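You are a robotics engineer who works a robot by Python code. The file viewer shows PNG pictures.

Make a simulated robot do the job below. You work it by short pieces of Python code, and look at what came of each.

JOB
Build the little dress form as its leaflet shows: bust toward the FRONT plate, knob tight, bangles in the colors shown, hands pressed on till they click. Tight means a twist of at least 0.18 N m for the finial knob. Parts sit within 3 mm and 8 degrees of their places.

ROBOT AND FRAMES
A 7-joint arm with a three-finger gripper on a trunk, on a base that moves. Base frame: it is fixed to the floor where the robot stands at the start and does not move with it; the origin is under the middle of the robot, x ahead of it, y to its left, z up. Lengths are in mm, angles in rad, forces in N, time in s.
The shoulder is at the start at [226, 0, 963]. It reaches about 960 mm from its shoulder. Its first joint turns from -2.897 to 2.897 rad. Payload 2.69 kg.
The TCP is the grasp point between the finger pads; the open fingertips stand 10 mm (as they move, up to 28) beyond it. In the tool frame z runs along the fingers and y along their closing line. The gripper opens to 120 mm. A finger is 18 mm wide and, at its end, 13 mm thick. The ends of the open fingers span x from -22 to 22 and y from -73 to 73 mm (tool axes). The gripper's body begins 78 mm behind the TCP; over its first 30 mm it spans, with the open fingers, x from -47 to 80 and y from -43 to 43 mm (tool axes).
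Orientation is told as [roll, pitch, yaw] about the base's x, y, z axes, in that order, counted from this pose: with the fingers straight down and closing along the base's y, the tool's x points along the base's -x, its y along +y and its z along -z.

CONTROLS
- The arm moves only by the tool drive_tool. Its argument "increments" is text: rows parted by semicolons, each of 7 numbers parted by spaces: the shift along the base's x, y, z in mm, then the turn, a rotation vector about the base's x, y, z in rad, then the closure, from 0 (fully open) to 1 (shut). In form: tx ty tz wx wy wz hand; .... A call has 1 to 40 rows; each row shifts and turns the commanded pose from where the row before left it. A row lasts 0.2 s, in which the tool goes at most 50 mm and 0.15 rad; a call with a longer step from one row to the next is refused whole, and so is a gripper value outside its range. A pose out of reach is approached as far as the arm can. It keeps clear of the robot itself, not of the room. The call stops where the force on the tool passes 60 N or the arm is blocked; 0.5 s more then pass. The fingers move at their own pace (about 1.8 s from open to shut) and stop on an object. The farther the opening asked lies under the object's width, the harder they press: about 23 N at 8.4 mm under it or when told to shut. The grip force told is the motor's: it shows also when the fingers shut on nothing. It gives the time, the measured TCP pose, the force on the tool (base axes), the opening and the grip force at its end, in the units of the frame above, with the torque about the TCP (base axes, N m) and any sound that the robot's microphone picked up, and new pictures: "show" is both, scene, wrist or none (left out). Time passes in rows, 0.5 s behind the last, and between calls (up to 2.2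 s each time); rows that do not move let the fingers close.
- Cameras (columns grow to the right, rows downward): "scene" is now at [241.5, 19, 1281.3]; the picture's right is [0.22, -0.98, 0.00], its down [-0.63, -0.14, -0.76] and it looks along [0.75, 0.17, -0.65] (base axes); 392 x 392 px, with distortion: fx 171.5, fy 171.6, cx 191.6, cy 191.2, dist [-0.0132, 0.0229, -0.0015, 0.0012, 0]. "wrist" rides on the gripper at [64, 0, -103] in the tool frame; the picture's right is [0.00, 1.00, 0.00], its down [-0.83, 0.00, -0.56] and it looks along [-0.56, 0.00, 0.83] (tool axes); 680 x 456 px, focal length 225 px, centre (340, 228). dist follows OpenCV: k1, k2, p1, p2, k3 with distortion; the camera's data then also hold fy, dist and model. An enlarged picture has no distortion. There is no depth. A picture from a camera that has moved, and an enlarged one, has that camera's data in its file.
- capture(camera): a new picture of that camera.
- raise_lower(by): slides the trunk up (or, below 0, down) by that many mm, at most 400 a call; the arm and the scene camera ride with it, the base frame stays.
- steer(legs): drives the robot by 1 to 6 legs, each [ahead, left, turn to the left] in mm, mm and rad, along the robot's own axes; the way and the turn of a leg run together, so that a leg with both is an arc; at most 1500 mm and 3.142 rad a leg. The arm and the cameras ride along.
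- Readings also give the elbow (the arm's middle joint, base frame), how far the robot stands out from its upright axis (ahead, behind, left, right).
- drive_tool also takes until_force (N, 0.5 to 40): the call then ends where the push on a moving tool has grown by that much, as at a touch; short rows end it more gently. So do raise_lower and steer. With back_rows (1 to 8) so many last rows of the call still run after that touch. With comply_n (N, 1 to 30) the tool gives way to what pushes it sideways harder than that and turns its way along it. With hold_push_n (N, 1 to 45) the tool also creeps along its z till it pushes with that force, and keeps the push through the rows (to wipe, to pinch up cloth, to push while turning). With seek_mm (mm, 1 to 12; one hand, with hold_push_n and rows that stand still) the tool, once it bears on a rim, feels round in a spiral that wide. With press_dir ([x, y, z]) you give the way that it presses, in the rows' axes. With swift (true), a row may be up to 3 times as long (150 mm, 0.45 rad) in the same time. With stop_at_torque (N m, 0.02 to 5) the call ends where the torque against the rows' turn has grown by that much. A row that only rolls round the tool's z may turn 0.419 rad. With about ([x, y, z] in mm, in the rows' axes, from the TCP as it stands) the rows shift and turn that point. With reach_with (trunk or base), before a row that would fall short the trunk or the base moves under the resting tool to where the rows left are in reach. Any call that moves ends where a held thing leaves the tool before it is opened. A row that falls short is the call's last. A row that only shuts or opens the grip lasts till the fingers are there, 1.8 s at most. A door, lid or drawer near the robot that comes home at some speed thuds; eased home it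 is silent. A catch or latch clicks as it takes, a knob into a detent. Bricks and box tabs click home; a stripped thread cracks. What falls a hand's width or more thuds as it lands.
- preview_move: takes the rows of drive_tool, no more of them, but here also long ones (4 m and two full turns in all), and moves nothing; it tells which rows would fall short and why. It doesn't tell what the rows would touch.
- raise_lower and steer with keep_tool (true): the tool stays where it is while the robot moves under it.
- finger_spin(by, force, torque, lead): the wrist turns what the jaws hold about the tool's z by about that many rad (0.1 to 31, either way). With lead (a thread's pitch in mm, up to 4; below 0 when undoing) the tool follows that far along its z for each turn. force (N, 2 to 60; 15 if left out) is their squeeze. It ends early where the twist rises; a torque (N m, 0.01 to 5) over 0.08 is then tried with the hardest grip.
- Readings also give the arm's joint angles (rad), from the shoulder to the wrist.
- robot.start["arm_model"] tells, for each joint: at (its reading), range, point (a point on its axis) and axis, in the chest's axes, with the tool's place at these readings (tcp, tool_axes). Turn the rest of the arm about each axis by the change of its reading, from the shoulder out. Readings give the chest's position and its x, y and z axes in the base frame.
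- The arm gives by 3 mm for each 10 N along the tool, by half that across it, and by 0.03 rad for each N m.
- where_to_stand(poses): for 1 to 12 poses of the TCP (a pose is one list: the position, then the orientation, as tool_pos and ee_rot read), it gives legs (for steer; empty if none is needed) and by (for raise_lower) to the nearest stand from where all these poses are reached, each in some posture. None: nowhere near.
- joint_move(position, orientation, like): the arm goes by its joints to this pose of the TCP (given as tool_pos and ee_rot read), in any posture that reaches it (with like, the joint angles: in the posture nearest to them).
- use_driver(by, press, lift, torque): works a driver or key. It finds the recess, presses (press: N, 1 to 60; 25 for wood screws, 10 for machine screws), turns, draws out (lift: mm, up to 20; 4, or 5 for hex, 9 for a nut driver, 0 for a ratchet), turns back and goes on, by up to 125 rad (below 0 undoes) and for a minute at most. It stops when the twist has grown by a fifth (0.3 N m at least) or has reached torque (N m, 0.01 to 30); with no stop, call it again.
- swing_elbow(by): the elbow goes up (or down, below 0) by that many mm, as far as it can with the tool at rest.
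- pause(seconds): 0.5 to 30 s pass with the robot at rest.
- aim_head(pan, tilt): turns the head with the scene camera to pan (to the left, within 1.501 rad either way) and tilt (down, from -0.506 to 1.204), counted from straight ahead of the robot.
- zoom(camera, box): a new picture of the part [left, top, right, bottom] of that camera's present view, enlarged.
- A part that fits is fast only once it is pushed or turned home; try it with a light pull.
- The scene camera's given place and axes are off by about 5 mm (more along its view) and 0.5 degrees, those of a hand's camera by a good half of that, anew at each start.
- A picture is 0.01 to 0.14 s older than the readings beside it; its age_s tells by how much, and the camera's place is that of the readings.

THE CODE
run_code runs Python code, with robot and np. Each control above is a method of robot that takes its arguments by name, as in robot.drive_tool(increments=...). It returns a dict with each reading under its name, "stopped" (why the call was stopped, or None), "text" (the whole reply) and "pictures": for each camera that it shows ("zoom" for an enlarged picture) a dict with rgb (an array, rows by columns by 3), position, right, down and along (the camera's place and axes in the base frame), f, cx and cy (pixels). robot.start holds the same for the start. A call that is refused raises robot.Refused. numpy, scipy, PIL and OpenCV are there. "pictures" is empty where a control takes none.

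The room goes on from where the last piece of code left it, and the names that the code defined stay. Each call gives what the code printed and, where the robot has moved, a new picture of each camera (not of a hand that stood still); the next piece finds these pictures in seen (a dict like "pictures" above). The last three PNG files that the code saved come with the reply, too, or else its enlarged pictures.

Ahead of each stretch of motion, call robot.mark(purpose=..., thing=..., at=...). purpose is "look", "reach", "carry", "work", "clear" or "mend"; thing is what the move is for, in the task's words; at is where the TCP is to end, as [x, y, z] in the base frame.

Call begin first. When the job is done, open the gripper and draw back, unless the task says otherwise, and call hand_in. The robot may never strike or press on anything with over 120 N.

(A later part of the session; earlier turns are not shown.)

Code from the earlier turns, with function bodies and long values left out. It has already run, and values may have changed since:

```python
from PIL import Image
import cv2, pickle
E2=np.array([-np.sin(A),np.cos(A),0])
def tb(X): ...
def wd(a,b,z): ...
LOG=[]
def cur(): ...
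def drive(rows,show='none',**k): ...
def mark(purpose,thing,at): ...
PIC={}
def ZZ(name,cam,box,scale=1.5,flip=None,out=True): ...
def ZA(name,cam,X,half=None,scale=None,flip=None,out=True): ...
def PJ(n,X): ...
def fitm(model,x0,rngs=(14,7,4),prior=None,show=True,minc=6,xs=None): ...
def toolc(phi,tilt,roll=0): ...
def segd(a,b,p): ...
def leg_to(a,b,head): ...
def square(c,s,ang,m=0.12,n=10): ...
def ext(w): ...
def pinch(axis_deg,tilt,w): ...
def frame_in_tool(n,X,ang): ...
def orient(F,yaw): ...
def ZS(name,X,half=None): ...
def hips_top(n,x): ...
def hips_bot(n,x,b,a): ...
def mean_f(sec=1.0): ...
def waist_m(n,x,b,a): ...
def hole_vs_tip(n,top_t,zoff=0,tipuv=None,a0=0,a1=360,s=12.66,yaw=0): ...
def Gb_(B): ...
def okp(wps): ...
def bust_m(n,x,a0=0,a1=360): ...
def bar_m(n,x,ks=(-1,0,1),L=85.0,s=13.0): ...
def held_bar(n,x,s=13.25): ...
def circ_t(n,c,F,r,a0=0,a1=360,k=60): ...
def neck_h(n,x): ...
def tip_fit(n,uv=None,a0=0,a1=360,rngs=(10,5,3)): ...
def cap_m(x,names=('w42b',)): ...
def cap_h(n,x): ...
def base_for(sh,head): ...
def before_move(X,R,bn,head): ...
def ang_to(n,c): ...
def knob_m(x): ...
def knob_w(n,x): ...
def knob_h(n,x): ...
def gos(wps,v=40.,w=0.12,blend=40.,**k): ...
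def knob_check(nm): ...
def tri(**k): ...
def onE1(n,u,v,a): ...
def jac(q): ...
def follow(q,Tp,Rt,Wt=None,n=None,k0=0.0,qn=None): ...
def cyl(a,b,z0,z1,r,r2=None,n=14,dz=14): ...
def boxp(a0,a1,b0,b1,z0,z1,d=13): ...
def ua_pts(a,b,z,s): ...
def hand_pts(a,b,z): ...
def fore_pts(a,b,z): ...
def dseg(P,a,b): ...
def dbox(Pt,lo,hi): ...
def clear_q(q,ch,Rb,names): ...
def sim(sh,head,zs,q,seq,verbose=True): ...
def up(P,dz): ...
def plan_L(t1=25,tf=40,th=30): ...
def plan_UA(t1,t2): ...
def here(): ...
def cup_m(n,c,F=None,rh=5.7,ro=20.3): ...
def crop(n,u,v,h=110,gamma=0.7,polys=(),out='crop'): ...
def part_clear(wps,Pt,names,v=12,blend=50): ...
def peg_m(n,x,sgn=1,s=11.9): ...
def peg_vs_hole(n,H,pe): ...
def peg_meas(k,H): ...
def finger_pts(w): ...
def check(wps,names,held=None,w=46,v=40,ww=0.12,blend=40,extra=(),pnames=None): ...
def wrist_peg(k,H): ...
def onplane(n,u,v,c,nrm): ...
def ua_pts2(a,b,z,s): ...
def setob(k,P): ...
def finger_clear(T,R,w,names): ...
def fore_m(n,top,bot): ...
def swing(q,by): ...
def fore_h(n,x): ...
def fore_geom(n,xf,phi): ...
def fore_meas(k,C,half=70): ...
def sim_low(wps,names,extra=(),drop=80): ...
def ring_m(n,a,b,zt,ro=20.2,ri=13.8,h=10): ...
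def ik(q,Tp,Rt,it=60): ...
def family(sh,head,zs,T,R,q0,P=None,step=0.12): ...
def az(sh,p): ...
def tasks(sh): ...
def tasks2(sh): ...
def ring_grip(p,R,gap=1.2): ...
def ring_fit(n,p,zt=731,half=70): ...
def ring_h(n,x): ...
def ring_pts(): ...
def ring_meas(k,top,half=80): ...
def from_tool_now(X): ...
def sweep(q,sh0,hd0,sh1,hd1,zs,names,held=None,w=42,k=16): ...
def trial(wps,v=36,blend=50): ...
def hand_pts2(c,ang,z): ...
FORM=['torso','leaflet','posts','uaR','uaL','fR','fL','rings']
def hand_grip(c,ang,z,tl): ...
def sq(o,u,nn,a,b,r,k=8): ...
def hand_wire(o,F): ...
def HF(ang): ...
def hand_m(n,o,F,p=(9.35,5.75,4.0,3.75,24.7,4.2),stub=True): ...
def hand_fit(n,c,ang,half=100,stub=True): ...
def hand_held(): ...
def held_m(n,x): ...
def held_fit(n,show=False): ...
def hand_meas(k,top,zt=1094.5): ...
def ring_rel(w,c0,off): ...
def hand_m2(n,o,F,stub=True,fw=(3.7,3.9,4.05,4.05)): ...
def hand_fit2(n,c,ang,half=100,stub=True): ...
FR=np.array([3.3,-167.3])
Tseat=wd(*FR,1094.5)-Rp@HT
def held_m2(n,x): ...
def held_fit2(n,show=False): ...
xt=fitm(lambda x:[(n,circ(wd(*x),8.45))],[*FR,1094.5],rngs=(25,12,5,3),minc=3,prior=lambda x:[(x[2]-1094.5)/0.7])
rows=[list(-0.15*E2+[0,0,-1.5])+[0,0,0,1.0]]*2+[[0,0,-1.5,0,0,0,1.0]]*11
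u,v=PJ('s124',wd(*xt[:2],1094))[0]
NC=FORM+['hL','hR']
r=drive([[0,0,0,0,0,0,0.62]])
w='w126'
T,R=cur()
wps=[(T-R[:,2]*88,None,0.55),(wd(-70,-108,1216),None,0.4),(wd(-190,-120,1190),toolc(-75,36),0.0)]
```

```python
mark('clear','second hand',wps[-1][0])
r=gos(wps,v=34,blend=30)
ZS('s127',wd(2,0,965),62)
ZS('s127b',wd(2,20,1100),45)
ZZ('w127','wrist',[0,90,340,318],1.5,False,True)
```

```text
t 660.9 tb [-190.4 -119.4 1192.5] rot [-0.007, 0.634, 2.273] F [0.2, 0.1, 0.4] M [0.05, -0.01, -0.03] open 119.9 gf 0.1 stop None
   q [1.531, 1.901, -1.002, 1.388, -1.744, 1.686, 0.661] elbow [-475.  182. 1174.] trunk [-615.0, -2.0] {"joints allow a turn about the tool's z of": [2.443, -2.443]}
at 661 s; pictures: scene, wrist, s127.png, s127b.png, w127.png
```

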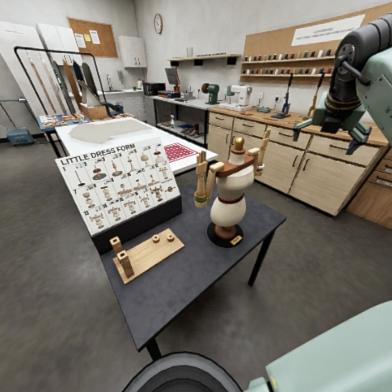

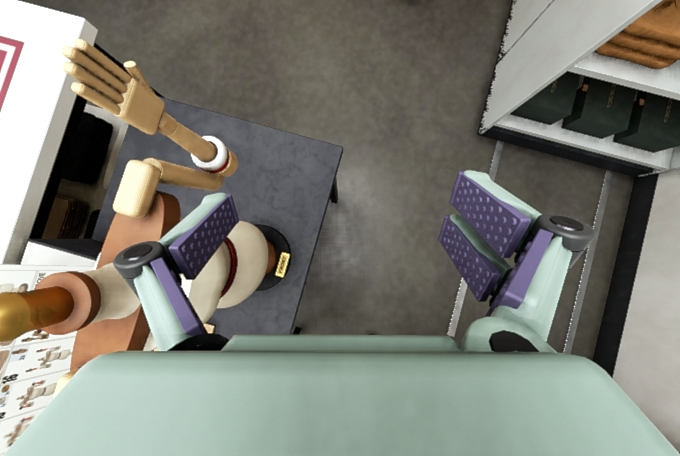

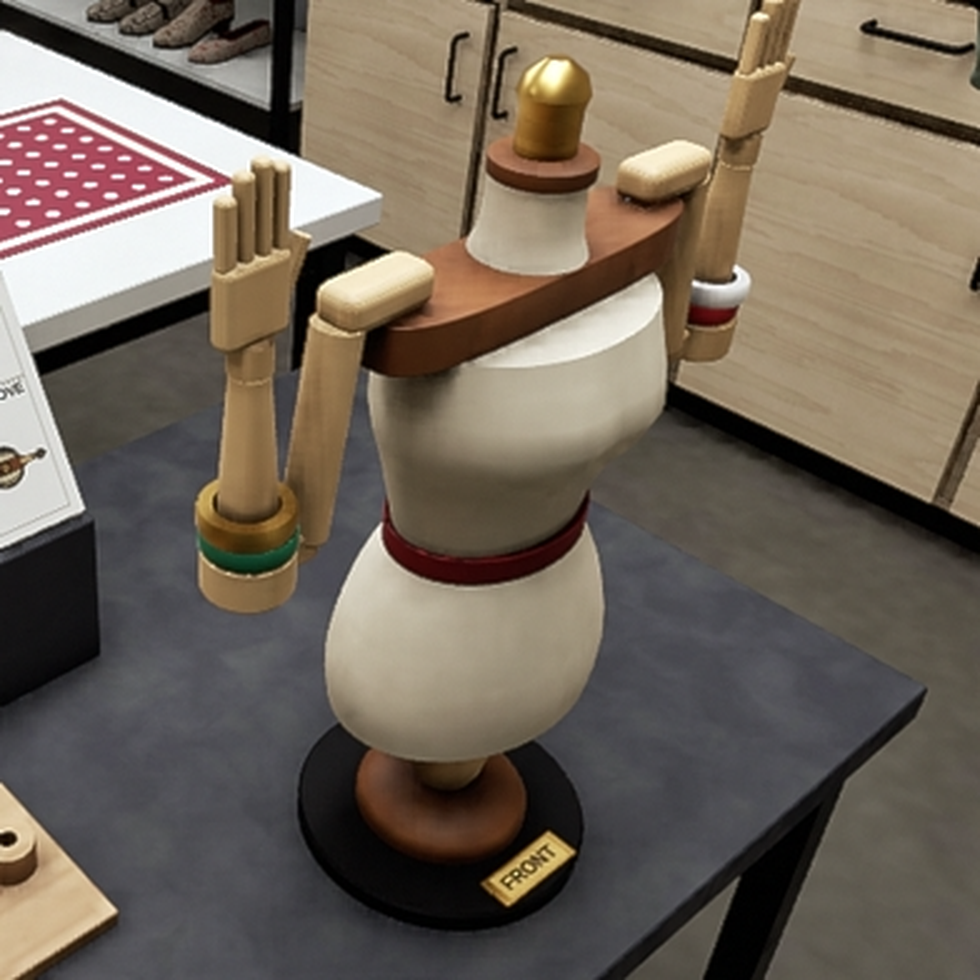

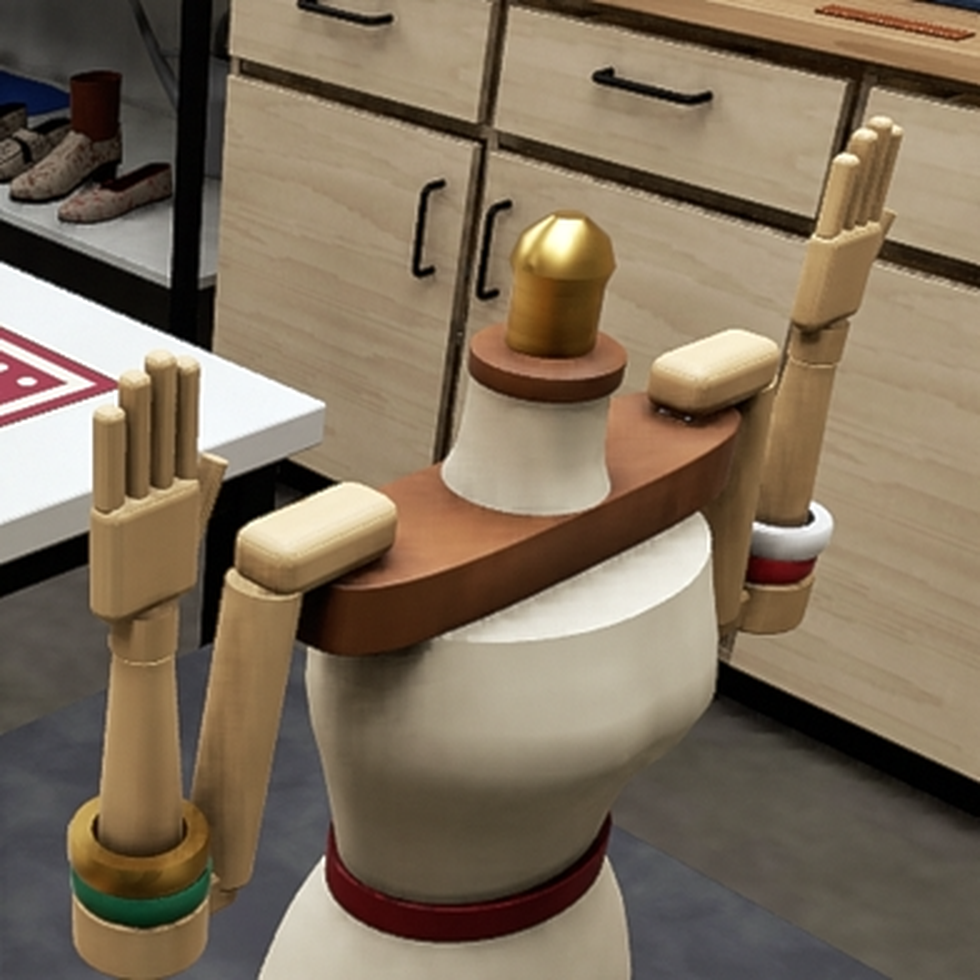

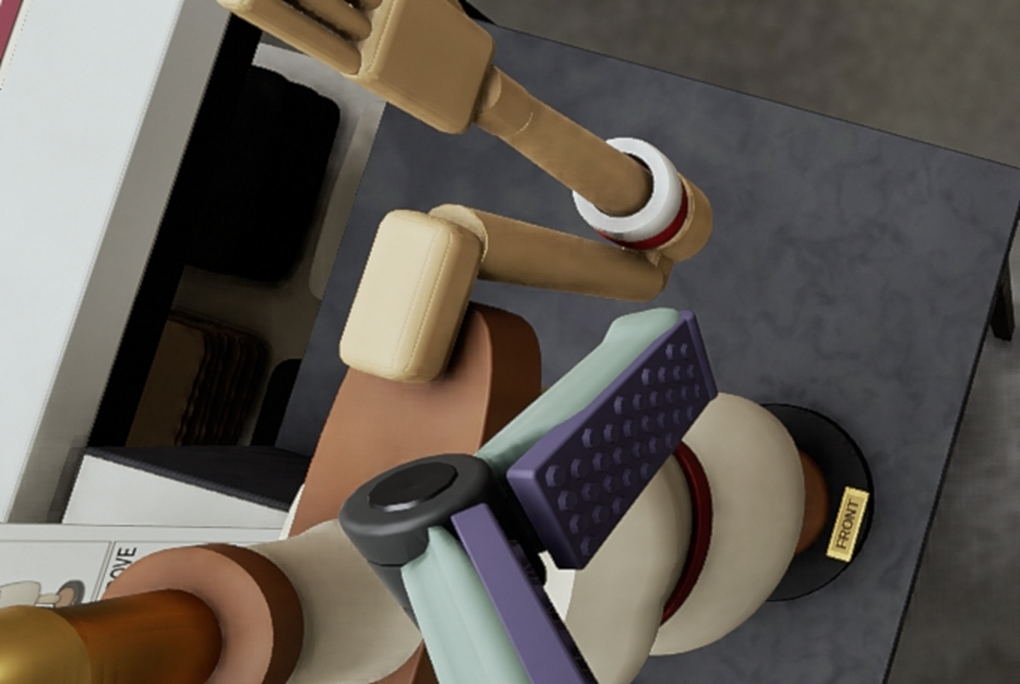

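```python
ZS('s128',wd(2,-100,1100),10)
ZS('s129',wd(270,330,850),28)
# front picture from the middle stand: heights of both blocks and of the bar's top
for nm,uv,e1 in (('L block top rear',(195,266),14),('L block bottom front',(190,332),-10),('R block top rear',(715,270),15),('R block bottom front',(715,336),-9),('bar top front L',(300,367),-24),('bar top front R',(620,367),-23)):
    print(nm,tb(onE1('s96',*uv,e1)).round(1))
u,v=PJ('s90b',wd(2,-100,1098))[0]; crop('s90b',max(u,130),v,140,0.6,out='c130')
```

```text
L block top rear [-626.1  380.  1113.1]
L block bottom front [-649.8  385.9 1099.2]
R block top rear [-709.9  197.9 1114.1]
R block bottom front [-732.3  206.6 1100.5]
bar top front L [-681.8  350.4 1094.3]
bar top front R [-730.7  243.1 1096. ]
at 661 s; pictures: s128.png, s129.png, c130.png
```

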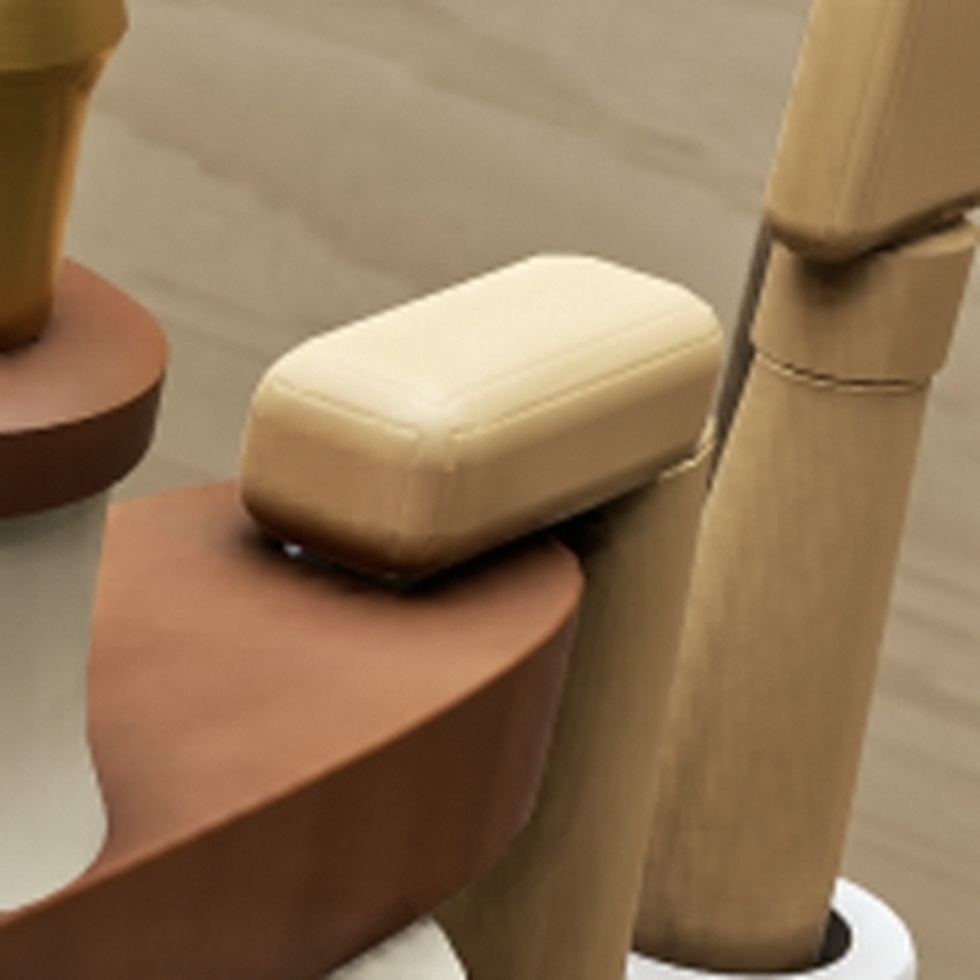

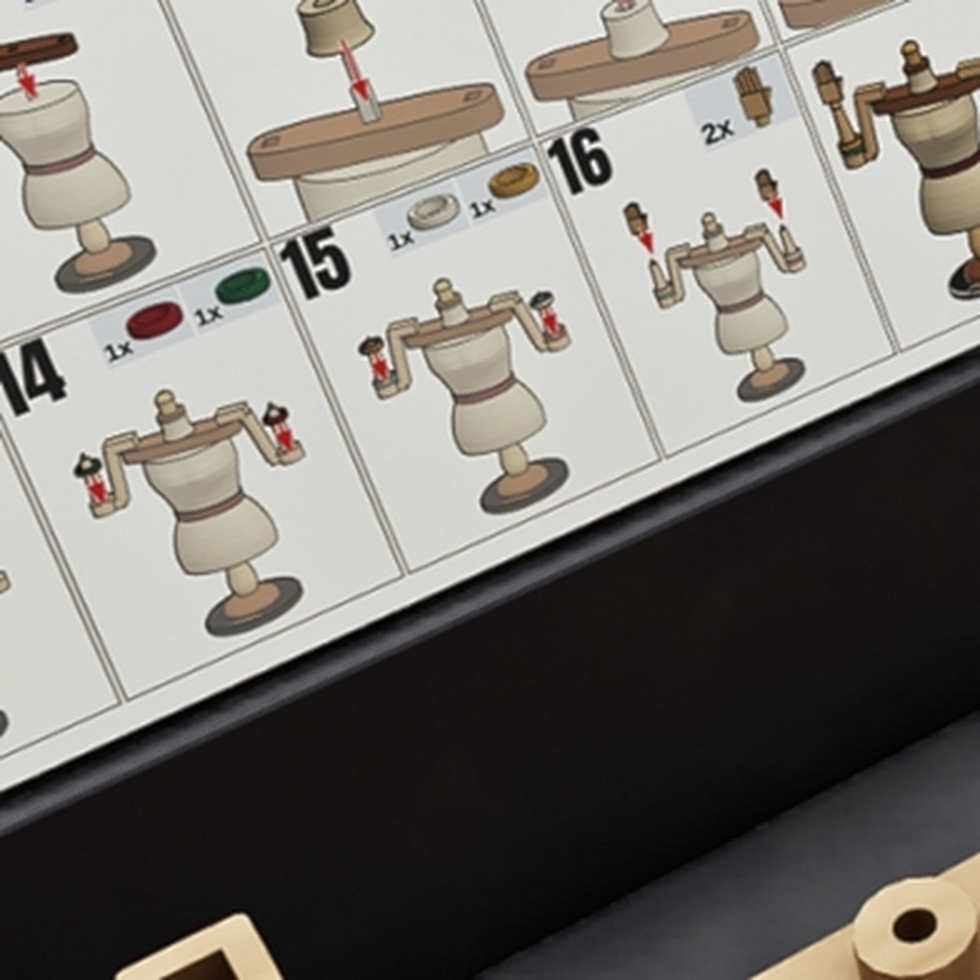

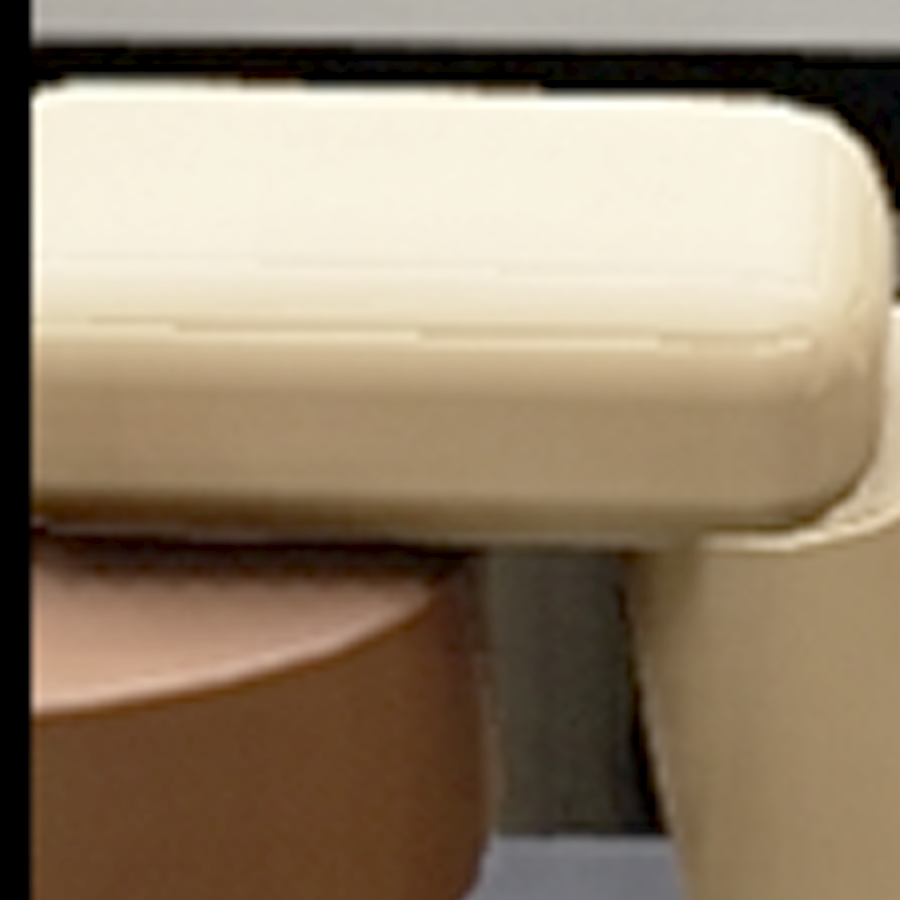

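```python
keys=[k for k in PIC if k[0]=='s' and k[1:3].isdigit() and 44<=int(k[1:3])<=68 and not (len(k)>3 and k[3].isdigit())]
print(keys)
ims=[]
for k in keys:
    im=cv2.resize(PIC[k]['rgb'],(240,240),interpolation=cv2.INTER_AREA).copy(); cv2.putText(im,k,(4,18),cv2.FONT_HERSHEY_SIMPLEX,0.6,(255,0,0),2); ims.append(im)
while len(ims)%6: ims.append(np.zeros((240,240,3),np.uint8))
Image.fromarray(np.vstack([np.hstack(ims[i:i+6]) for i in range(0,len(ims),6)])).save('sheet.png')
```

```text
['s65', 's66', 's67', 's68']
at 661 s; pictures: sheet.png
```

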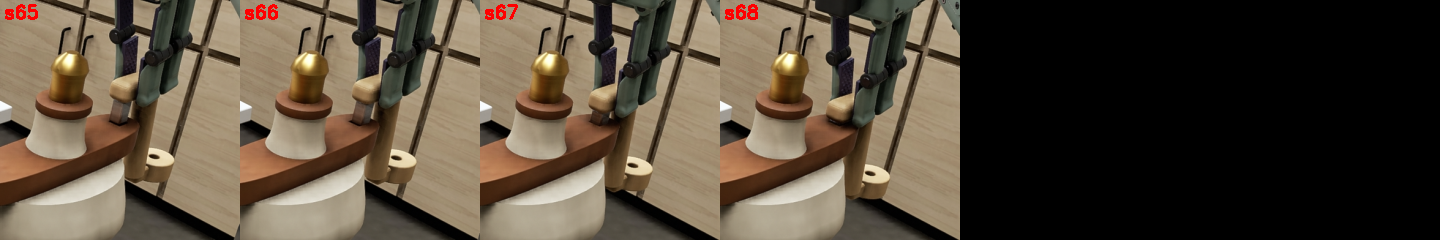

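```python
print([k for k in PIC][-330:])
def save(k,out): Image.fromarray(cv2.resize(PIC[k]['rgb'],None,fx=PIC[k]['s'],fy=PIC[k]['s'],interpolation=cv2.INTER_CUBIC)).save(out)
save('s65','a65.png'); save('s68','a68.png')
```

```text
['w1b', 'w1c', 'sb', 'sc', 'sd', 'se', 'sf', 'wa', 'wb', 'wc', 'sg', 'sh', 'g3', 'w1d', 'f0', 'w2a', 'w2b', 'w2c', 'w2d', 'w3a', 'w3b', 'w3c', 'w4a', 'w4b', 'w4c', 'w5a', 's1a', 'w5b', 'w5c', 's1b', 's1c', 'w5d', 's2a', 'w6a', 'w6b', 'w6c', 'w7a', 's3a', 'w7b', 's3b', 'w7c', 's4a', 's4b', 'w8a', 'w9a', 'w9b', 'w9c', 'w9d', 'w9e', 'w10a', 'w10b', 'w11a', 'w11b', 's5a', 'w12a', 'w12b', 's6a', 'w13a', 'w14a', 'w15a', 'w16a', 'w16b', 'w16c', 'w16d', 'w17a', 'w17b', 'w17c', 'w18a', 'w19a', 's7a', 'w19b', 'w19c', 'w20a', 'w20b', 'w21a', 'w21b', 'w22a', 'w22b', 's8a', 's8b', 's8c', 'w22c', 'w23a', 's9a', 'w23b', 'w23c', 'w23d', 'w24a', 's10a', 's10b', 'w25a', 's11a', 'w25b', 's11b', 'w26a', 's12a', 'w27a', 'w27b', 's13a', 'w28a', 'w28b', 'w28c', 'w29a', 'w29b', 'w29c', 'w29d', 's14a', 'w29e', 's14b', 'w30a', 'w31a', 'w31b', 'w31c', 'w31d', 's15a', 's15b', 's15c', 'w32a', 's16a', 's17a', 'w33a', 's18a', 'w34a', 's18b', 'w35a', 's19a', 'w35b', 'w35c', 'w35d', 'w36a', 'w36b', 'w37a', 'w38a', 's20a', 'w39a', 'w40a', 'w41a', 's21a', 's21b', 'w42a', 'w42b', 's22a', 'w43a', 'w43b', 'w44a', 'w45a', 'w46a', 's23a', 'w47a', 's24a', 'w48a', 'w49a', 'w49b', 'w50a', 'w50b', 's25a', 'w50c', 'w51a', 's26a', 'w52a', 's26b', 's26c', 's27a', 'w53a', 's28a', 'w54a', 'w55a', 'w55b', 'w56a', 'w56b', 's29a', 's30a', 'w57a', 's31a', 's32a', 'w58a', 'w58b', 's33a', 'w59a', 's34a', 's35a', 's35b', 's35c', 's36a', 's36b', 's36c', 's37a', 's37b', 's37c', 's37d', 's37e', 'w60a', 'w60b', 'w61a', 'w61b', 'w62a', 'w63a', 'w63b', 's38a', 's39a', 'w64a', 's65', 'w65', 's66', 'w66',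 's67', 'w67', 's68', 's69', 's70', 'w71a', 'w71b', 'w72a', 'w73b', 's73', 's74', 's75', 'w75', 'w76', 's77', 'w77', 's78', 'w78', 'w79', 's79', 's80', 'w80', 's81', 'w81', 'w82', 'w83', 'w84', 'w85', 'w86', 's86', 'w87', 's87', 'w88', 's88', 'w89', 's89', 'w70g', 'w70f', 's70r', 'w71h', 'w71l', 'w71', 'w72', 'w73', 'w74', 's76', 'w78l', 's80f', 's83', 's84', 's84b', 's85', 'w85f', 'w86h', 'w87h', 'w90', 's90', 's90b', 'w91', 's91', 'w92', 's92', 'w92g', 'w93', 's93', 'w94', 'w95', 'w96', 's96a', 's96', 's97', 'w98', 's98', 'w99', 's99', 'w100', 'w100h', 'w101', 'w102', 'w103', 's103', 'w104', 's104', 's105', 's105l', 's106', 's107', 'w108', 's108', 'w109', 'w110', 's110', 's111', 'w112', 's112', 's113', 'w113', 's114', 'w114', 's115', 'w115', 's115b', 's116', 's116b', 's117', 's118', 'w118', 'w119', 's119', 'w120', 's120', 'w121', 'w122', 's122', 's123', 'w123', 's124', 's125', 's126', 'w126', 's127', 's127b', 'w127', 's128', 's129']
at 661 s; pictures: a65.png, a68.png
```

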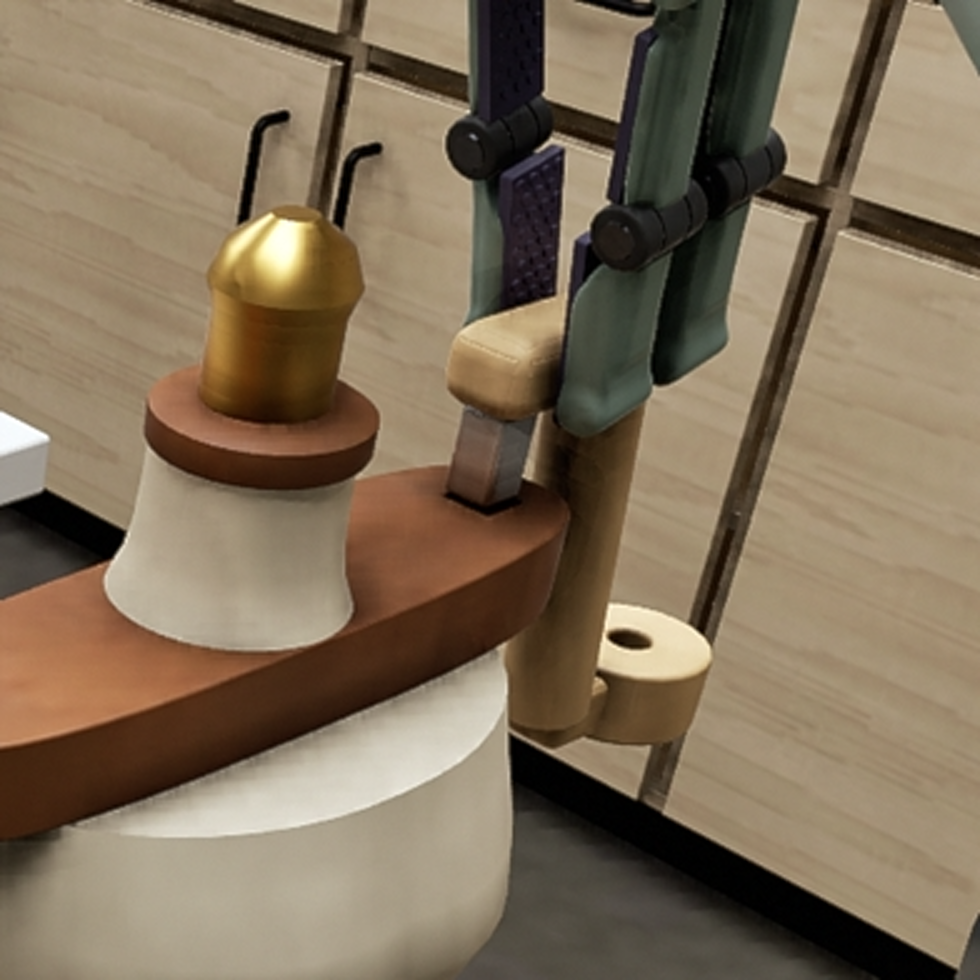

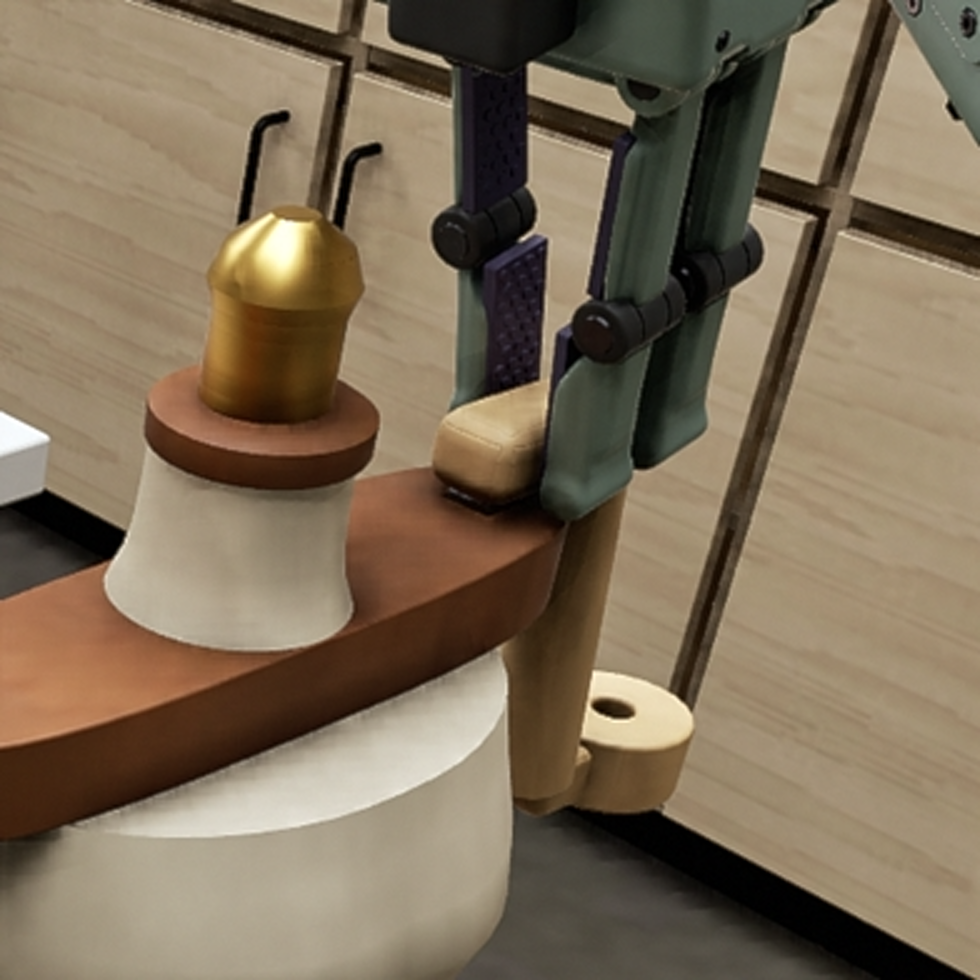

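```python
ks=['s36a','s36b','s37a','s37b','s37c','s37e','w60a','w61a','w62a','s38a','s39a','s69']
ims=[]
for k in ks:
    im=cv2.resize(PIC[k]['rgb'],(340,340),interpolation=cv2.INTER_AREA).copy(); cv2.putText(im,k,(4,18),cv2.FONT_HERSHEY_SIMPLEX,0.6,(255,0,0),2); ims.append(im)
Image.fromarray(np.vstack([np.hstack(ims[i:i+4]) for i in range(0,12,4)])).save('sheet.png')
for i,l in enumerate(LOG):
    if 425<l['time']<490: print(round(l['time'],1),tb(np.array(l['tool_pos'])).round(1),l['force'],l['opening'],(l['stopped'] or '')[:22])
```

```text
427.0 [ 85.1 419.6 959.6] [0.1, -0.2, -0.3] 50.7 
429.1 [ 82.9 418.8 883.9] [-0.6, 0.3, 0.2] 43.8 
430.1 [ 82.7 418.9 883.9] [-0.7, -0.7, 0.1] 24.2 
430.6 [ 82.8 419.  884. ] [-0.1, 0.0, 0.6] 24.2 
433.0 [ 82.1 417.4 927.4] [0.2, 0.4, -1.2] 24.2 
438.7 [   4.4 -102.7 1153.3] [-0.6, 0.5, -1.0] 24.0 
439.9 [   4.8 -102.5 1153.8] [-0.4, 0.0, -0.4] 24.0 
440.8 [   2.6 -101.6 1150.4] [0.3, -0.1, -0.2] 24.0 
442.6 [   1.1 -103.2 1148.9] [-0.3, 0.7, 0.4] 24.0 stopped in row 7: the 
443.1 [   0.3 -104.3 1148.7] [-0.3, 0.1, -1.0] 24.0 
445.9 [   2.2 -101.5 1139.4] [0.7, 0.7, -1.1] 24.0 
447.9 [   1.5 -102.  1129.4] [0.7, -0.4, -1.4] 24.0 stopped in row 8: the 
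448.4 [   1.5 -102.5 1129.4] [-0.4, 0.1, 0.1] 24.0 
449.6 [   2.8 -101.9 1127.4] [2.0, -0.4, 4.5] 24.0 
451.5 [   2.3 -101.9 1131.9] [0.0, 0.4, 0.5] 45.3 
458.0 [157.8 416.9 948.1] [0.1, -0.4, -0.4] 47.5 
459.3 [157.  417.7 882. ] [-0.1, 0.6, -0.6] 43.0 
460.2 [156.8 417.7 881.9] [-0.6, -1.4, 0.5] 24.4 
462.5 [159.6 417.  918.6] [-1.2, 0.3, -4.1] 25.0 
463.1 [159.7 417.1 918.7] [-0.3, 0.2, -4.6] 25.0 
466.3 [160.  418.8 882.2] [-0.3, 0.1, -2.0] 25.0 
466.8 [160.  418.8 882.2] [0.0, 1.9, -1.9] 24.3 
467.4 [160.7 417.1 880.4] [-1.0, -0.4, -0.1] 35.6 
468.3 [159.4 417.4 883.6] [-0.5, 0.0, -0.2] 23.8 
468.8 [159.4 417.4 883.5] [0.8, 0.1, 0.3] 23.8 
470.4 [159.4 417.8 894.3] [0.5, -0.4, -0.4] 23.8 
470.9 [159.5 417.7 894.2] [0.2, 0.1, -0.5] 23.8 
472.8 [161.1 418.1 925.5] [0.4, -0.2, 0.4] 23.8 
479.4 [   1.8  104.3 1152.3] [0.5, -0.6, 0.0] 23.8 
482.5 [   0.4  104.4 1127.8] [0.2, -0.9, -2.4] 23.8 stopped in row 12: the
483.5 [   0.7  103.1 1126.4] [0.3, 0.2, 2.4] 23.8 
484.7 [   0.8  104.  1126.2] [-0.5, -0.1, -0.2] 45.0
at 661 s; pictures: sheet.png
```

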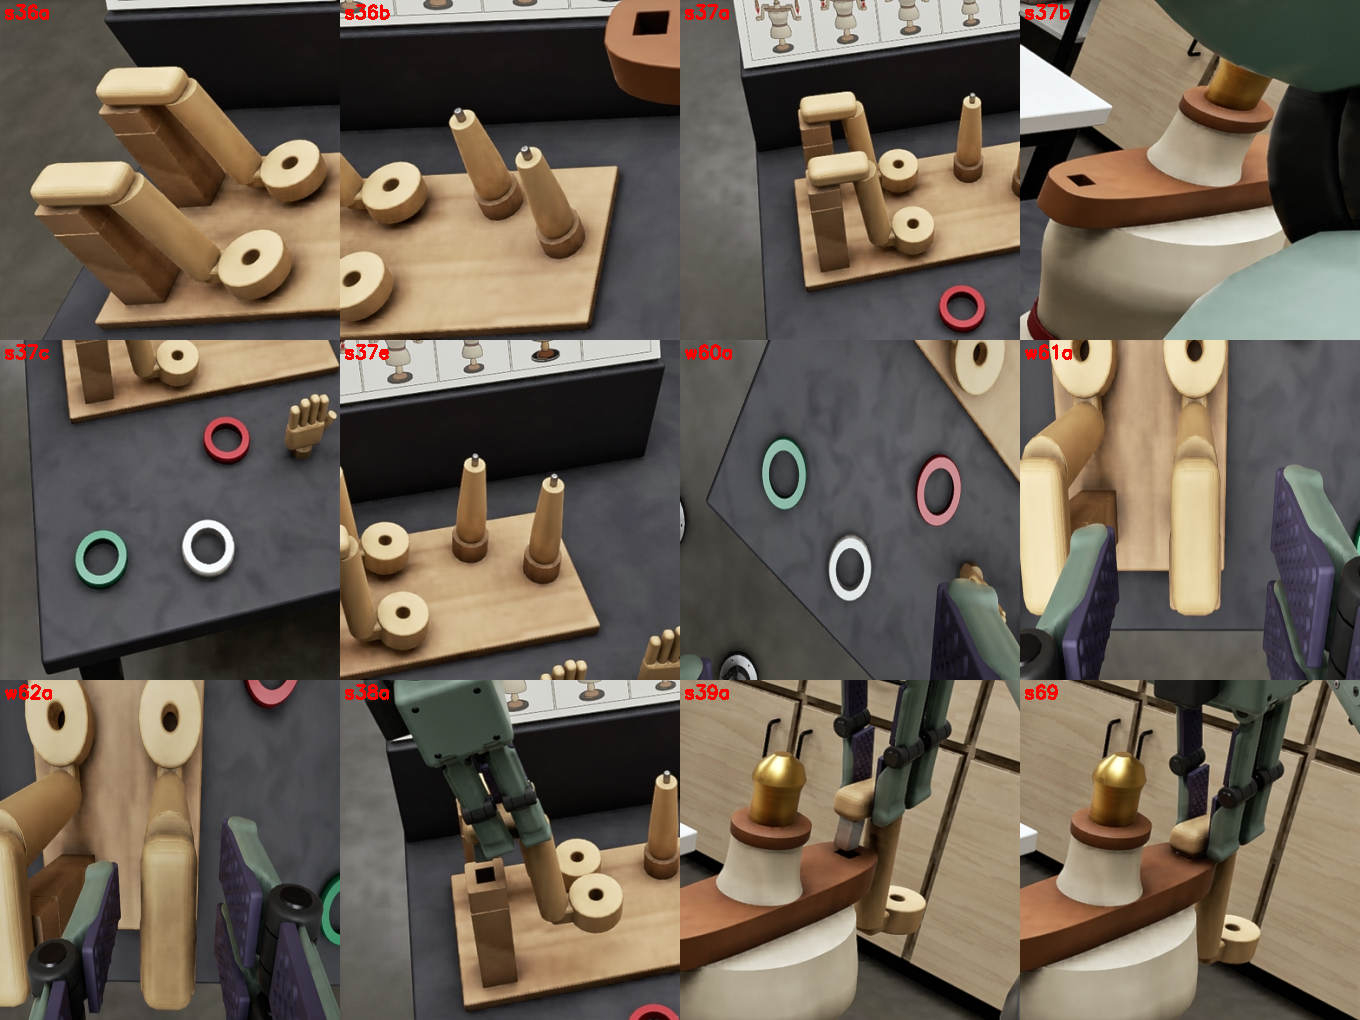

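Request:
hand_in()

```text
Handed in.
```

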